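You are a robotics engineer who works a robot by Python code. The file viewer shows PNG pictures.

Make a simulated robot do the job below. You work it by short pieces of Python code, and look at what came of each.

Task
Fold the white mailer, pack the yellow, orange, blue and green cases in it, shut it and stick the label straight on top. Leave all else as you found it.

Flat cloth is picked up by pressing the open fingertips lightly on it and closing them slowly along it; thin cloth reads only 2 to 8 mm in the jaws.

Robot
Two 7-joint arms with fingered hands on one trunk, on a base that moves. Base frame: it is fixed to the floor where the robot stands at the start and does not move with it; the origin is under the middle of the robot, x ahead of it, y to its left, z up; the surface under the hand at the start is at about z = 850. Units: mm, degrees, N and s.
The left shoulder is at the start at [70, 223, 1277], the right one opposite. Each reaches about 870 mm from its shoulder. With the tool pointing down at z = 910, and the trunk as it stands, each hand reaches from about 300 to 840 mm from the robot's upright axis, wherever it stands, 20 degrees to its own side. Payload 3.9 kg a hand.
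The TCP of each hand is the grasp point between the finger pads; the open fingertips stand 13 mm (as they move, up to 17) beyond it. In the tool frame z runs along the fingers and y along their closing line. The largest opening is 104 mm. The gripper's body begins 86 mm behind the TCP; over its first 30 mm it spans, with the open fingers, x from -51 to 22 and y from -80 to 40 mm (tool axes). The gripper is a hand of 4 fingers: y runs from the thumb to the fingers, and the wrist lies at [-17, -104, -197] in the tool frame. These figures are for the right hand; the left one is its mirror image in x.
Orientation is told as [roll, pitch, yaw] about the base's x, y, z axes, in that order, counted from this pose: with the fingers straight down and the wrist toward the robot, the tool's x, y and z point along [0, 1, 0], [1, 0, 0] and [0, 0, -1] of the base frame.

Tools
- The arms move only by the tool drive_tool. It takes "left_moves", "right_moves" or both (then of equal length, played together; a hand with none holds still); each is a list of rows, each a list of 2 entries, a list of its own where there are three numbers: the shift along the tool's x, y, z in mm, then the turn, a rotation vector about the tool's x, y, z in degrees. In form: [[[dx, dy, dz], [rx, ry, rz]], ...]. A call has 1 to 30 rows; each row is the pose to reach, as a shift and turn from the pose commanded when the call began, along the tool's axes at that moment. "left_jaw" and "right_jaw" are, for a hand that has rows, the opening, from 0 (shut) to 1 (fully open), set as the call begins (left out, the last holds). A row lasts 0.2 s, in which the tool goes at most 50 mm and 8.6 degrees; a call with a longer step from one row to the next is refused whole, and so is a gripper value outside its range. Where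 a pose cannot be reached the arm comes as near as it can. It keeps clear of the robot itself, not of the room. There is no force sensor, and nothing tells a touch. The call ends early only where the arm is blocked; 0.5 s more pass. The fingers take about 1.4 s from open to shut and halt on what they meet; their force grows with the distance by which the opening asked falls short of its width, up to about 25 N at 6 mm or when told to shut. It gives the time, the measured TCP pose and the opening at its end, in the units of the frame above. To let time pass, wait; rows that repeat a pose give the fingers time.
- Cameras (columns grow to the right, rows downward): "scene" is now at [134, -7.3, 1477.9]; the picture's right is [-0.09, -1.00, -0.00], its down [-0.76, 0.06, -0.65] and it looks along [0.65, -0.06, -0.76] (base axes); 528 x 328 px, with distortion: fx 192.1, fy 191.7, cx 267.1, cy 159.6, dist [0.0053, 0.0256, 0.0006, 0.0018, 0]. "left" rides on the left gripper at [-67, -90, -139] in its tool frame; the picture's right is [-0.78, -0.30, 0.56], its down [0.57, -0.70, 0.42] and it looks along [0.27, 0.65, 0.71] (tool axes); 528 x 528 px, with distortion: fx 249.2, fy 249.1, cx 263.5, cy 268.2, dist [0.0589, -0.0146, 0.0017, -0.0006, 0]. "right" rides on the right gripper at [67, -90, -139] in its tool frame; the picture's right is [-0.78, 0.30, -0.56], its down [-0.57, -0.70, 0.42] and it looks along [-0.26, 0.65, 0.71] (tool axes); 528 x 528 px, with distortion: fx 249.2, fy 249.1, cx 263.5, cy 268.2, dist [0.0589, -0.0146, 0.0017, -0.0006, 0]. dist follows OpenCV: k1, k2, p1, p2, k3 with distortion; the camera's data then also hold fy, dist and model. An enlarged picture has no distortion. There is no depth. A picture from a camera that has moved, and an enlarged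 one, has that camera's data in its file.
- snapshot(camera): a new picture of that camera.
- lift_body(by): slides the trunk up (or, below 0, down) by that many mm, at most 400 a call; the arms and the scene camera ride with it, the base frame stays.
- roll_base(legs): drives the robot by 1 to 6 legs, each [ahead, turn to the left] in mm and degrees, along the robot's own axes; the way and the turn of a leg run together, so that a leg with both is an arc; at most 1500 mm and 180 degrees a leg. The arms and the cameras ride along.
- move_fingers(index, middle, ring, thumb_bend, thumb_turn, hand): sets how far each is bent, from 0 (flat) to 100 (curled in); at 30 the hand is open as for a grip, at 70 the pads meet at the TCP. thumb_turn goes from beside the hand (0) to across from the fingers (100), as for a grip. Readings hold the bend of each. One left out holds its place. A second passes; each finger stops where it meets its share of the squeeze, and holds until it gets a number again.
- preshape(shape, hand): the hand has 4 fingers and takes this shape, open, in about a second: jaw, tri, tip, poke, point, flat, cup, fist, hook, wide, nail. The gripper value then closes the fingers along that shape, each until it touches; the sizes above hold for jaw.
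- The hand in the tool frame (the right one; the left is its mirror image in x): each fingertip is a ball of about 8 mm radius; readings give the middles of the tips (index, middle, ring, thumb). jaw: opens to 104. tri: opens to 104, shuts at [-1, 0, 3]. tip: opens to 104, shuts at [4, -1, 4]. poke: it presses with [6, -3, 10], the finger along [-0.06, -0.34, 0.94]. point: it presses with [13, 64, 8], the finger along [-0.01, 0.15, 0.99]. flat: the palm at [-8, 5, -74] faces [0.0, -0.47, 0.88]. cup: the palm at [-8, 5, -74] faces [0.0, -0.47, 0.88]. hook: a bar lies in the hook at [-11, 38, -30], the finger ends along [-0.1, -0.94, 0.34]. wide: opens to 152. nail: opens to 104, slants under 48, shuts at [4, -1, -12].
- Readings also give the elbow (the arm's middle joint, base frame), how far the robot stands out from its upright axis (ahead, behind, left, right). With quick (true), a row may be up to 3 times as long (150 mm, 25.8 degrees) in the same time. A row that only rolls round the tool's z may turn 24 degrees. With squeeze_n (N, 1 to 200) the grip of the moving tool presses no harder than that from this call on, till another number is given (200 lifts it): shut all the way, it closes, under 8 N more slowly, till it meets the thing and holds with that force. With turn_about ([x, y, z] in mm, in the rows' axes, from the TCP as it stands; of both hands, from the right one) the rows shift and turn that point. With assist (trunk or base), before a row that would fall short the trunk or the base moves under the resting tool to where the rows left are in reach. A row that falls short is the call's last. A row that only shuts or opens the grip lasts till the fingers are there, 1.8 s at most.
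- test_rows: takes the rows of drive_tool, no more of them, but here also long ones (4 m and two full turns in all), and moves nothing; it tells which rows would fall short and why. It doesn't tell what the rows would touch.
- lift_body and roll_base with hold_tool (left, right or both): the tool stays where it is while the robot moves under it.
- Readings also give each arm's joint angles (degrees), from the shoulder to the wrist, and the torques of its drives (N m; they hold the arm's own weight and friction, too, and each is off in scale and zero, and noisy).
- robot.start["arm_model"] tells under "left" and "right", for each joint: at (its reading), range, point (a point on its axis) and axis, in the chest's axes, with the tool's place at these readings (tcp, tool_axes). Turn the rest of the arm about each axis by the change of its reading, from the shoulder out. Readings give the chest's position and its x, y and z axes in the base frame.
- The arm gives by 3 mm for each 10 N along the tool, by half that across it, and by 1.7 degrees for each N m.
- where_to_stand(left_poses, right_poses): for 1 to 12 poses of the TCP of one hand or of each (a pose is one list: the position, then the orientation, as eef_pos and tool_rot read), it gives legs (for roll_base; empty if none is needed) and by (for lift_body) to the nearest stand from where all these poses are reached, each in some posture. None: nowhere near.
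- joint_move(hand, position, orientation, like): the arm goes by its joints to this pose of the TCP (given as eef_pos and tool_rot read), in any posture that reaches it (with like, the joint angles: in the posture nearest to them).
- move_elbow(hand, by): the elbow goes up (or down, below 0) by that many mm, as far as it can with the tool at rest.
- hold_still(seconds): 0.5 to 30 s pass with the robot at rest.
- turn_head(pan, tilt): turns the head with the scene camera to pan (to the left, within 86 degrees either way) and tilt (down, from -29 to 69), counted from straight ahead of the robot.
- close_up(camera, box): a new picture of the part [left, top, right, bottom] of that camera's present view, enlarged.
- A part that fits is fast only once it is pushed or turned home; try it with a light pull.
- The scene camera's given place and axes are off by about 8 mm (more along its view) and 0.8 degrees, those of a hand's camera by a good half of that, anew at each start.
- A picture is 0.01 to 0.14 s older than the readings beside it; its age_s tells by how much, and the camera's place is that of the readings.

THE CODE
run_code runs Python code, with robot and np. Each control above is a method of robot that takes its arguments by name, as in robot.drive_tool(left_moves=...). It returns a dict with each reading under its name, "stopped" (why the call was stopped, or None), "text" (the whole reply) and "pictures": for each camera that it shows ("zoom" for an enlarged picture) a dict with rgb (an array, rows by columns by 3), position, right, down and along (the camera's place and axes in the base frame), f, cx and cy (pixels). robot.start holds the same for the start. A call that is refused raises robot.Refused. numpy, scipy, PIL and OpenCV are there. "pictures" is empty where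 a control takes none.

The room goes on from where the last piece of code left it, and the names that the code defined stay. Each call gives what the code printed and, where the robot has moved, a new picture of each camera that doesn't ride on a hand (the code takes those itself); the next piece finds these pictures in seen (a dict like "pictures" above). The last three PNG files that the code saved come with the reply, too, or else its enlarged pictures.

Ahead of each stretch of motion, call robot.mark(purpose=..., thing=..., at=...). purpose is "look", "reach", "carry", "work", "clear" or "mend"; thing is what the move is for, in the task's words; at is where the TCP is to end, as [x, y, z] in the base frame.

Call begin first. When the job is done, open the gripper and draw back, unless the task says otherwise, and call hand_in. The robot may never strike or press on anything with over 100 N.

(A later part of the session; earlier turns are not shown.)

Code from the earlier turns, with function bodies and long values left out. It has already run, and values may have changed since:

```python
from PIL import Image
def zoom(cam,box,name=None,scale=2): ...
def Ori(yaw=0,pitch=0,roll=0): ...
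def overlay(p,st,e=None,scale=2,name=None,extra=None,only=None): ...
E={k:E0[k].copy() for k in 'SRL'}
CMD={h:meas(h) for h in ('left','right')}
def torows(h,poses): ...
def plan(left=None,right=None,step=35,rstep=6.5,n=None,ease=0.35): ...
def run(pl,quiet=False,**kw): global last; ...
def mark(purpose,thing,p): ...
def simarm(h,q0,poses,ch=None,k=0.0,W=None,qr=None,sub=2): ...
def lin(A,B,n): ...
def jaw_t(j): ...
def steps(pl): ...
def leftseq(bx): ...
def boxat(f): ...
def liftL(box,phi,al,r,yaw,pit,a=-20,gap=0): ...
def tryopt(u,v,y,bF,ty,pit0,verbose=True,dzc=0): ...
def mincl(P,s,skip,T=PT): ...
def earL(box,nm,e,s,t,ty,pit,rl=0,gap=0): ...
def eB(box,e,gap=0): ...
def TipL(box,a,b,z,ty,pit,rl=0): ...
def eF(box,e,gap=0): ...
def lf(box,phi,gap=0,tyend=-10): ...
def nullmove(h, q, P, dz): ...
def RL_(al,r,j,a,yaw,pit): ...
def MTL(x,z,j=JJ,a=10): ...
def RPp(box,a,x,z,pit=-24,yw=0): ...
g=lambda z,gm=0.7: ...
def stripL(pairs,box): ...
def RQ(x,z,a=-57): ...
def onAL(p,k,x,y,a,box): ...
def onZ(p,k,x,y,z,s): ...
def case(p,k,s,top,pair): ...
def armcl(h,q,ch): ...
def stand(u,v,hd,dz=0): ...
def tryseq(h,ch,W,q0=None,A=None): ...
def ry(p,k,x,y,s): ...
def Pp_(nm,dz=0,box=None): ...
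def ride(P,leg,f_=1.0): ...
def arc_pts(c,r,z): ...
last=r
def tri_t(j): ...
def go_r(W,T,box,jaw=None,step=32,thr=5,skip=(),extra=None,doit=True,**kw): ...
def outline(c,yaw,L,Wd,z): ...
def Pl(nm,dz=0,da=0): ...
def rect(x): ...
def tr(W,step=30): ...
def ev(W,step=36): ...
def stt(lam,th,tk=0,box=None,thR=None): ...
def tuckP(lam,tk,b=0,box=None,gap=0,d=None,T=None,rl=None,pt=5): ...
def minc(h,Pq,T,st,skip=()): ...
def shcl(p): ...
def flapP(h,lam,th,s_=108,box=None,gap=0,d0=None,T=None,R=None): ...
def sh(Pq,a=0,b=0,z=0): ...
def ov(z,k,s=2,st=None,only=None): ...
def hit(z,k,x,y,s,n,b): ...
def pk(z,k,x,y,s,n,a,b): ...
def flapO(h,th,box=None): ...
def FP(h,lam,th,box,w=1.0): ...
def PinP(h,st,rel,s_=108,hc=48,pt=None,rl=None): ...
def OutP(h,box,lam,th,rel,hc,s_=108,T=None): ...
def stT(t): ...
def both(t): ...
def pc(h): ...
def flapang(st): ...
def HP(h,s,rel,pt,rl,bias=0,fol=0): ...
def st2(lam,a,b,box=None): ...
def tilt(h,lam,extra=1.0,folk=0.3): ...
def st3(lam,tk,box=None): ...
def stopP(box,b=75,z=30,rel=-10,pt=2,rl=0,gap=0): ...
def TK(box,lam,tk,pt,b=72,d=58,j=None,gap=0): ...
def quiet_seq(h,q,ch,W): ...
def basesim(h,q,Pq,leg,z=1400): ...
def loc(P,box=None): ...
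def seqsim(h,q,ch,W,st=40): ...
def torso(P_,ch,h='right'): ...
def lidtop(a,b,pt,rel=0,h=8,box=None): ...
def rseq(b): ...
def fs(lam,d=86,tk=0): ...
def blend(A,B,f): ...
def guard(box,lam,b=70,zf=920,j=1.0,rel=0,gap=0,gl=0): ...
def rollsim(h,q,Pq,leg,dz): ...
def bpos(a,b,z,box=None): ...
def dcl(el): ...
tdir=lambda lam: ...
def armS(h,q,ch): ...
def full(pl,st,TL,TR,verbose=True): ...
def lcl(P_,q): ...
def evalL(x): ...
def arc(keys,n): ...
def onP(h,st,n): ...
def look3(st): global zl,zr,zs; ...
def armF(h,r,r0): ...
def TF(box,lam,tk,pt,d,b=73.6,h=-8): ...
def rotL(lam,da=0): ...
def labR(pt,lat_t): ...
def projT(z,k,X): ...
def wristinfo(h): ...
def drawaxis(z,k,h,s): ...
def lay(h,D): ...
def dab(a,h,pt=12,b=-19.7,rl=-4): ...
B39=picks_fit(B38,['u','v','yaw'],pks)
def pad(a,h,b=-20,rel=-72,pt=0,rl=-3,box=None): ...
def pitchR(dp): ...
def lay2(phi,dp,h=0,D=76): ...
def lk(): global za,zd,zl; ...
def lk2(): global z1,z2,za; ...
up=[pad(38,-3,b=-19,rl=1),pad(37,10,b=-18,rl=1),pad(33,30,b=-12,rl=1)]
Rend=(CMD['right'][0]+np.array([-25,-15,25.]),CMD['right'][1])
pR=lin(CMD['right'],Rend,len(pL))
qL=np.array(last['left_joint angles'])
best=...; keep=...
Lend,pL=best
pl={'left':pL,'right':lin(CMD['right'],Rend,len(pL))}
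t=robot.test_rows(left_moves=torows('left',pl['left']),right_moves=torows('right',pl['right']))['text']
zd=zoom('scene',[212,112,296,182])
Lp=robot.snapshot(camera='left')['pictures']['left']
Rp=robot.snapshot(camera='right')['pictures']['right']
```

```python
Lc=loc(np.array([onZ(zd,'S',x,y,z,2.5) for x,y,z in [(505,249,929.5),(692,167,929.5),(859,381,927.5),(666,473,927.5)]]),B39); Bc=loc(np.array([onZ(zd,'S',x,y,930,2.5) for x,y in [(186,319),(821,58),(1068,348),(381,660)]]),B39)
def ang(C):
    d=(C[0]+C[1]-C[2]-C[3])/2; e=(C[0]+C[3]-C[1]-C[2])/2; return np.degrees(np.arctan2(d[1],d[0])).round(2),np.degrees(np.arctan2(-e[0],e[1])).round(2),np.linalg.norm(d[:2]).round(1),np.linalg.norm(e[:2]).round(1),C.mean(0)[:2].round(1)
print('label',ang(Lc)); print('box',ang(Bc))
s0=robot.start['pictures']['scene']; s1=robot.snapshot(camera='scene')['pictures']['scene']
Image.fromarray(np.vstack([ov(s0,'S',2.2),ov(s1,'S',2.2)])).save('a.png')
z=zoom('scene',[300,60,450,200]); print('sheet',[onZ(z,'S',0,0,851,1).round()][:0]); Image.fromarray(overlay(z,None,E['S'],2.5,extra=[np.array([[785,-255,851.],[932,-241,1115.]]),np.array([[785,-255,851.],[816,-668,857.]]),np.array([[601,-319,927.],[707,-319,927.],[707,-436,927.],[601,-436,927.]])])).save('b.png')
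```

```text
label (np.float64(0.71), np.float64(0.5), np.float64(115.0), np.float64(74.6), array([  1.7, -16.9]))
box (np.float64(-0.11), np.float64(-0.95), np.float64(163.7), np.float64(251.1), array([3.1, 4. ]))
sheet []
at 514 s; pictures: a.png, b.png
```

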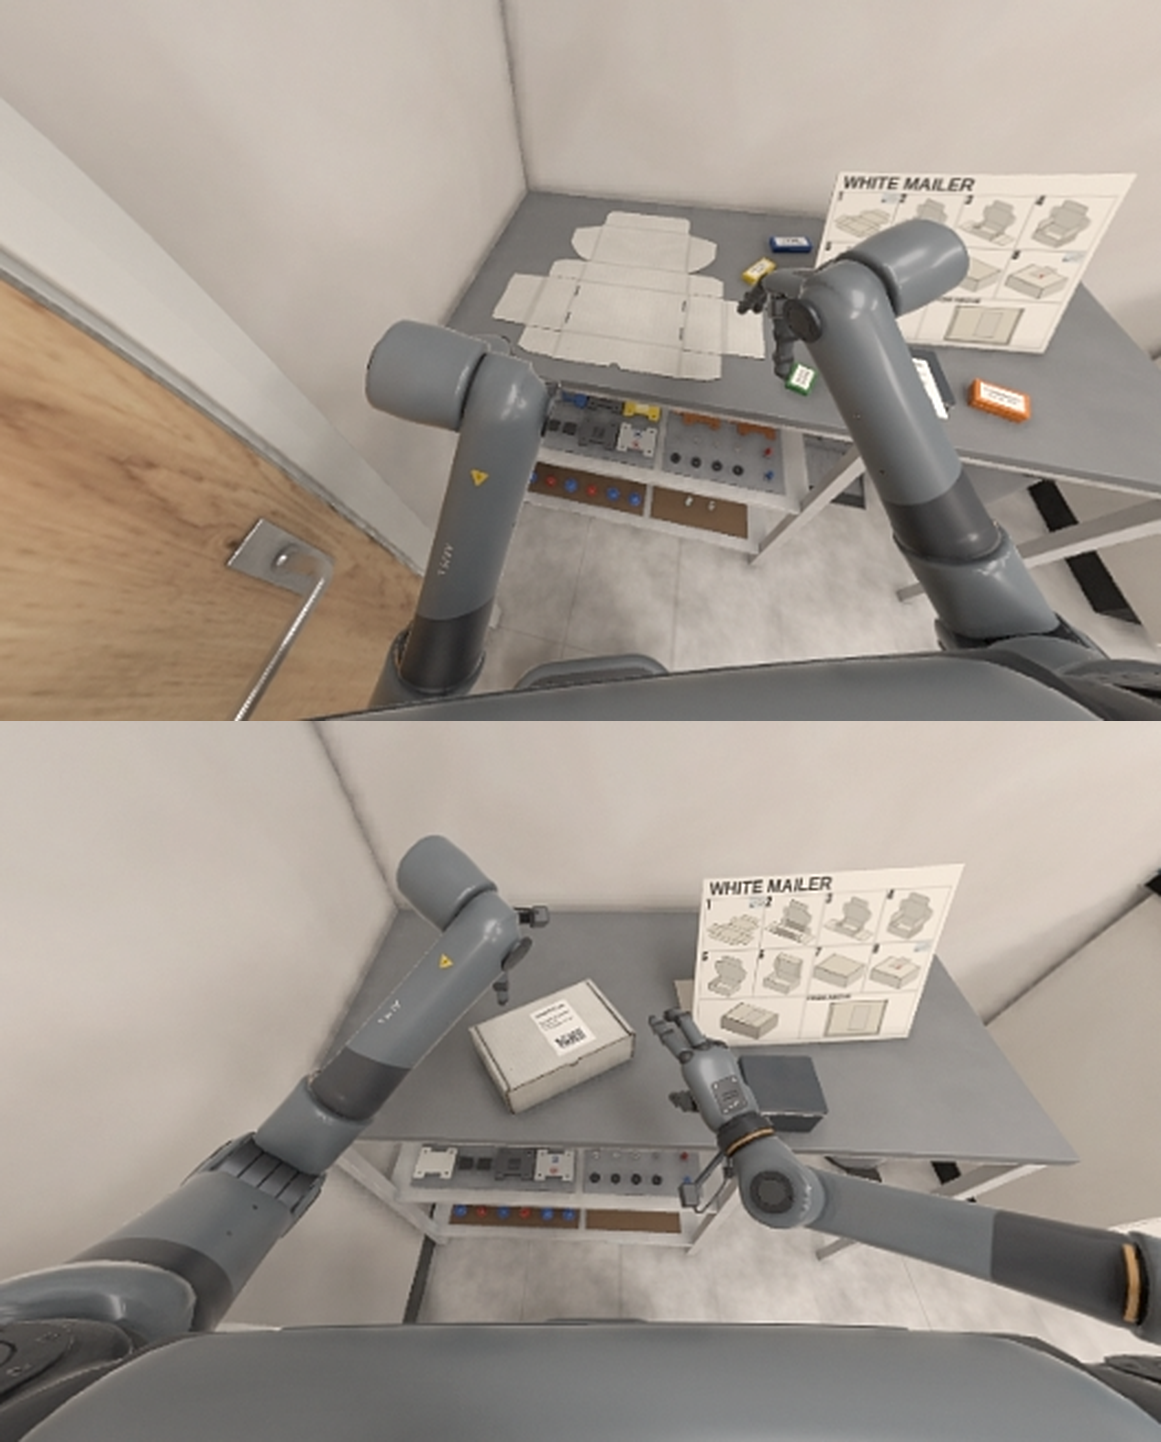

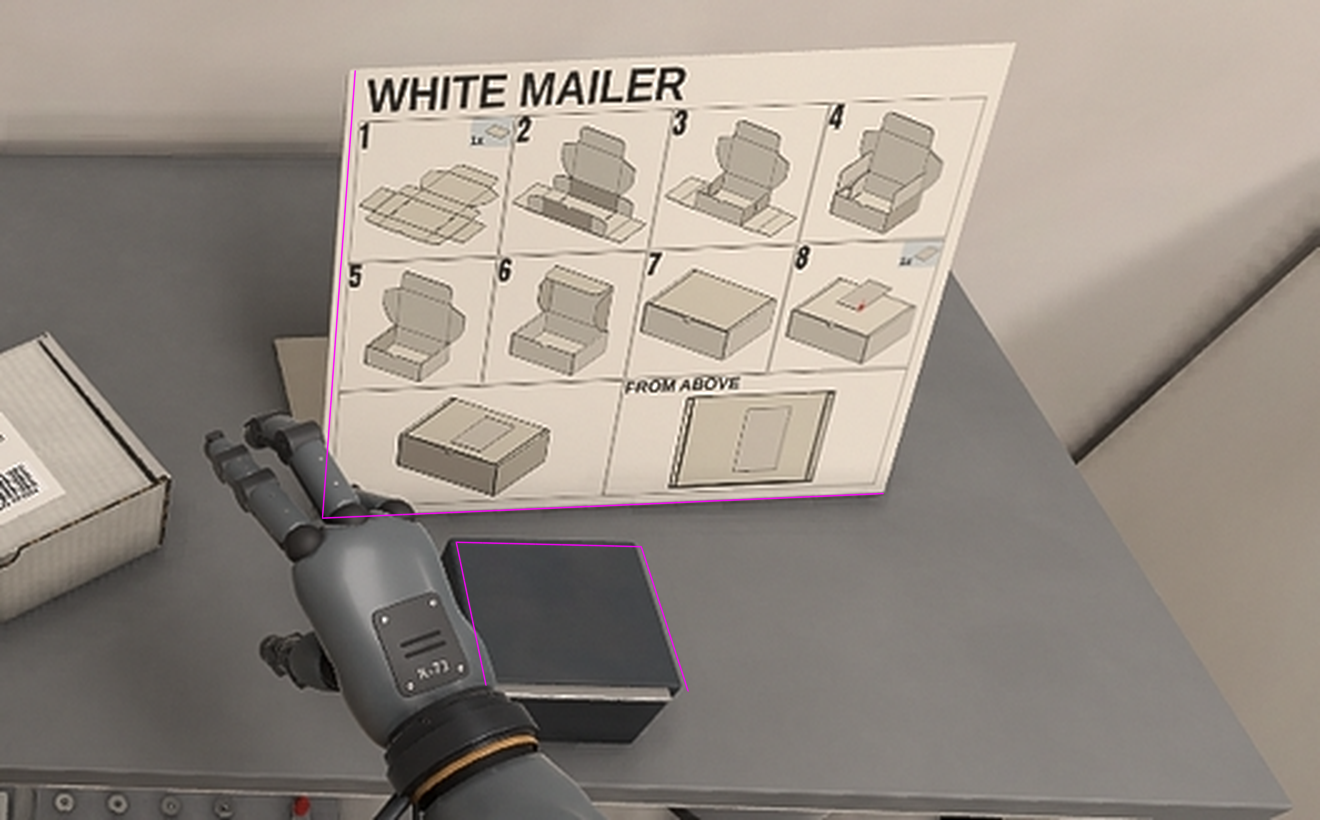

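Request:
hand_in()

```text
Handed in.
```

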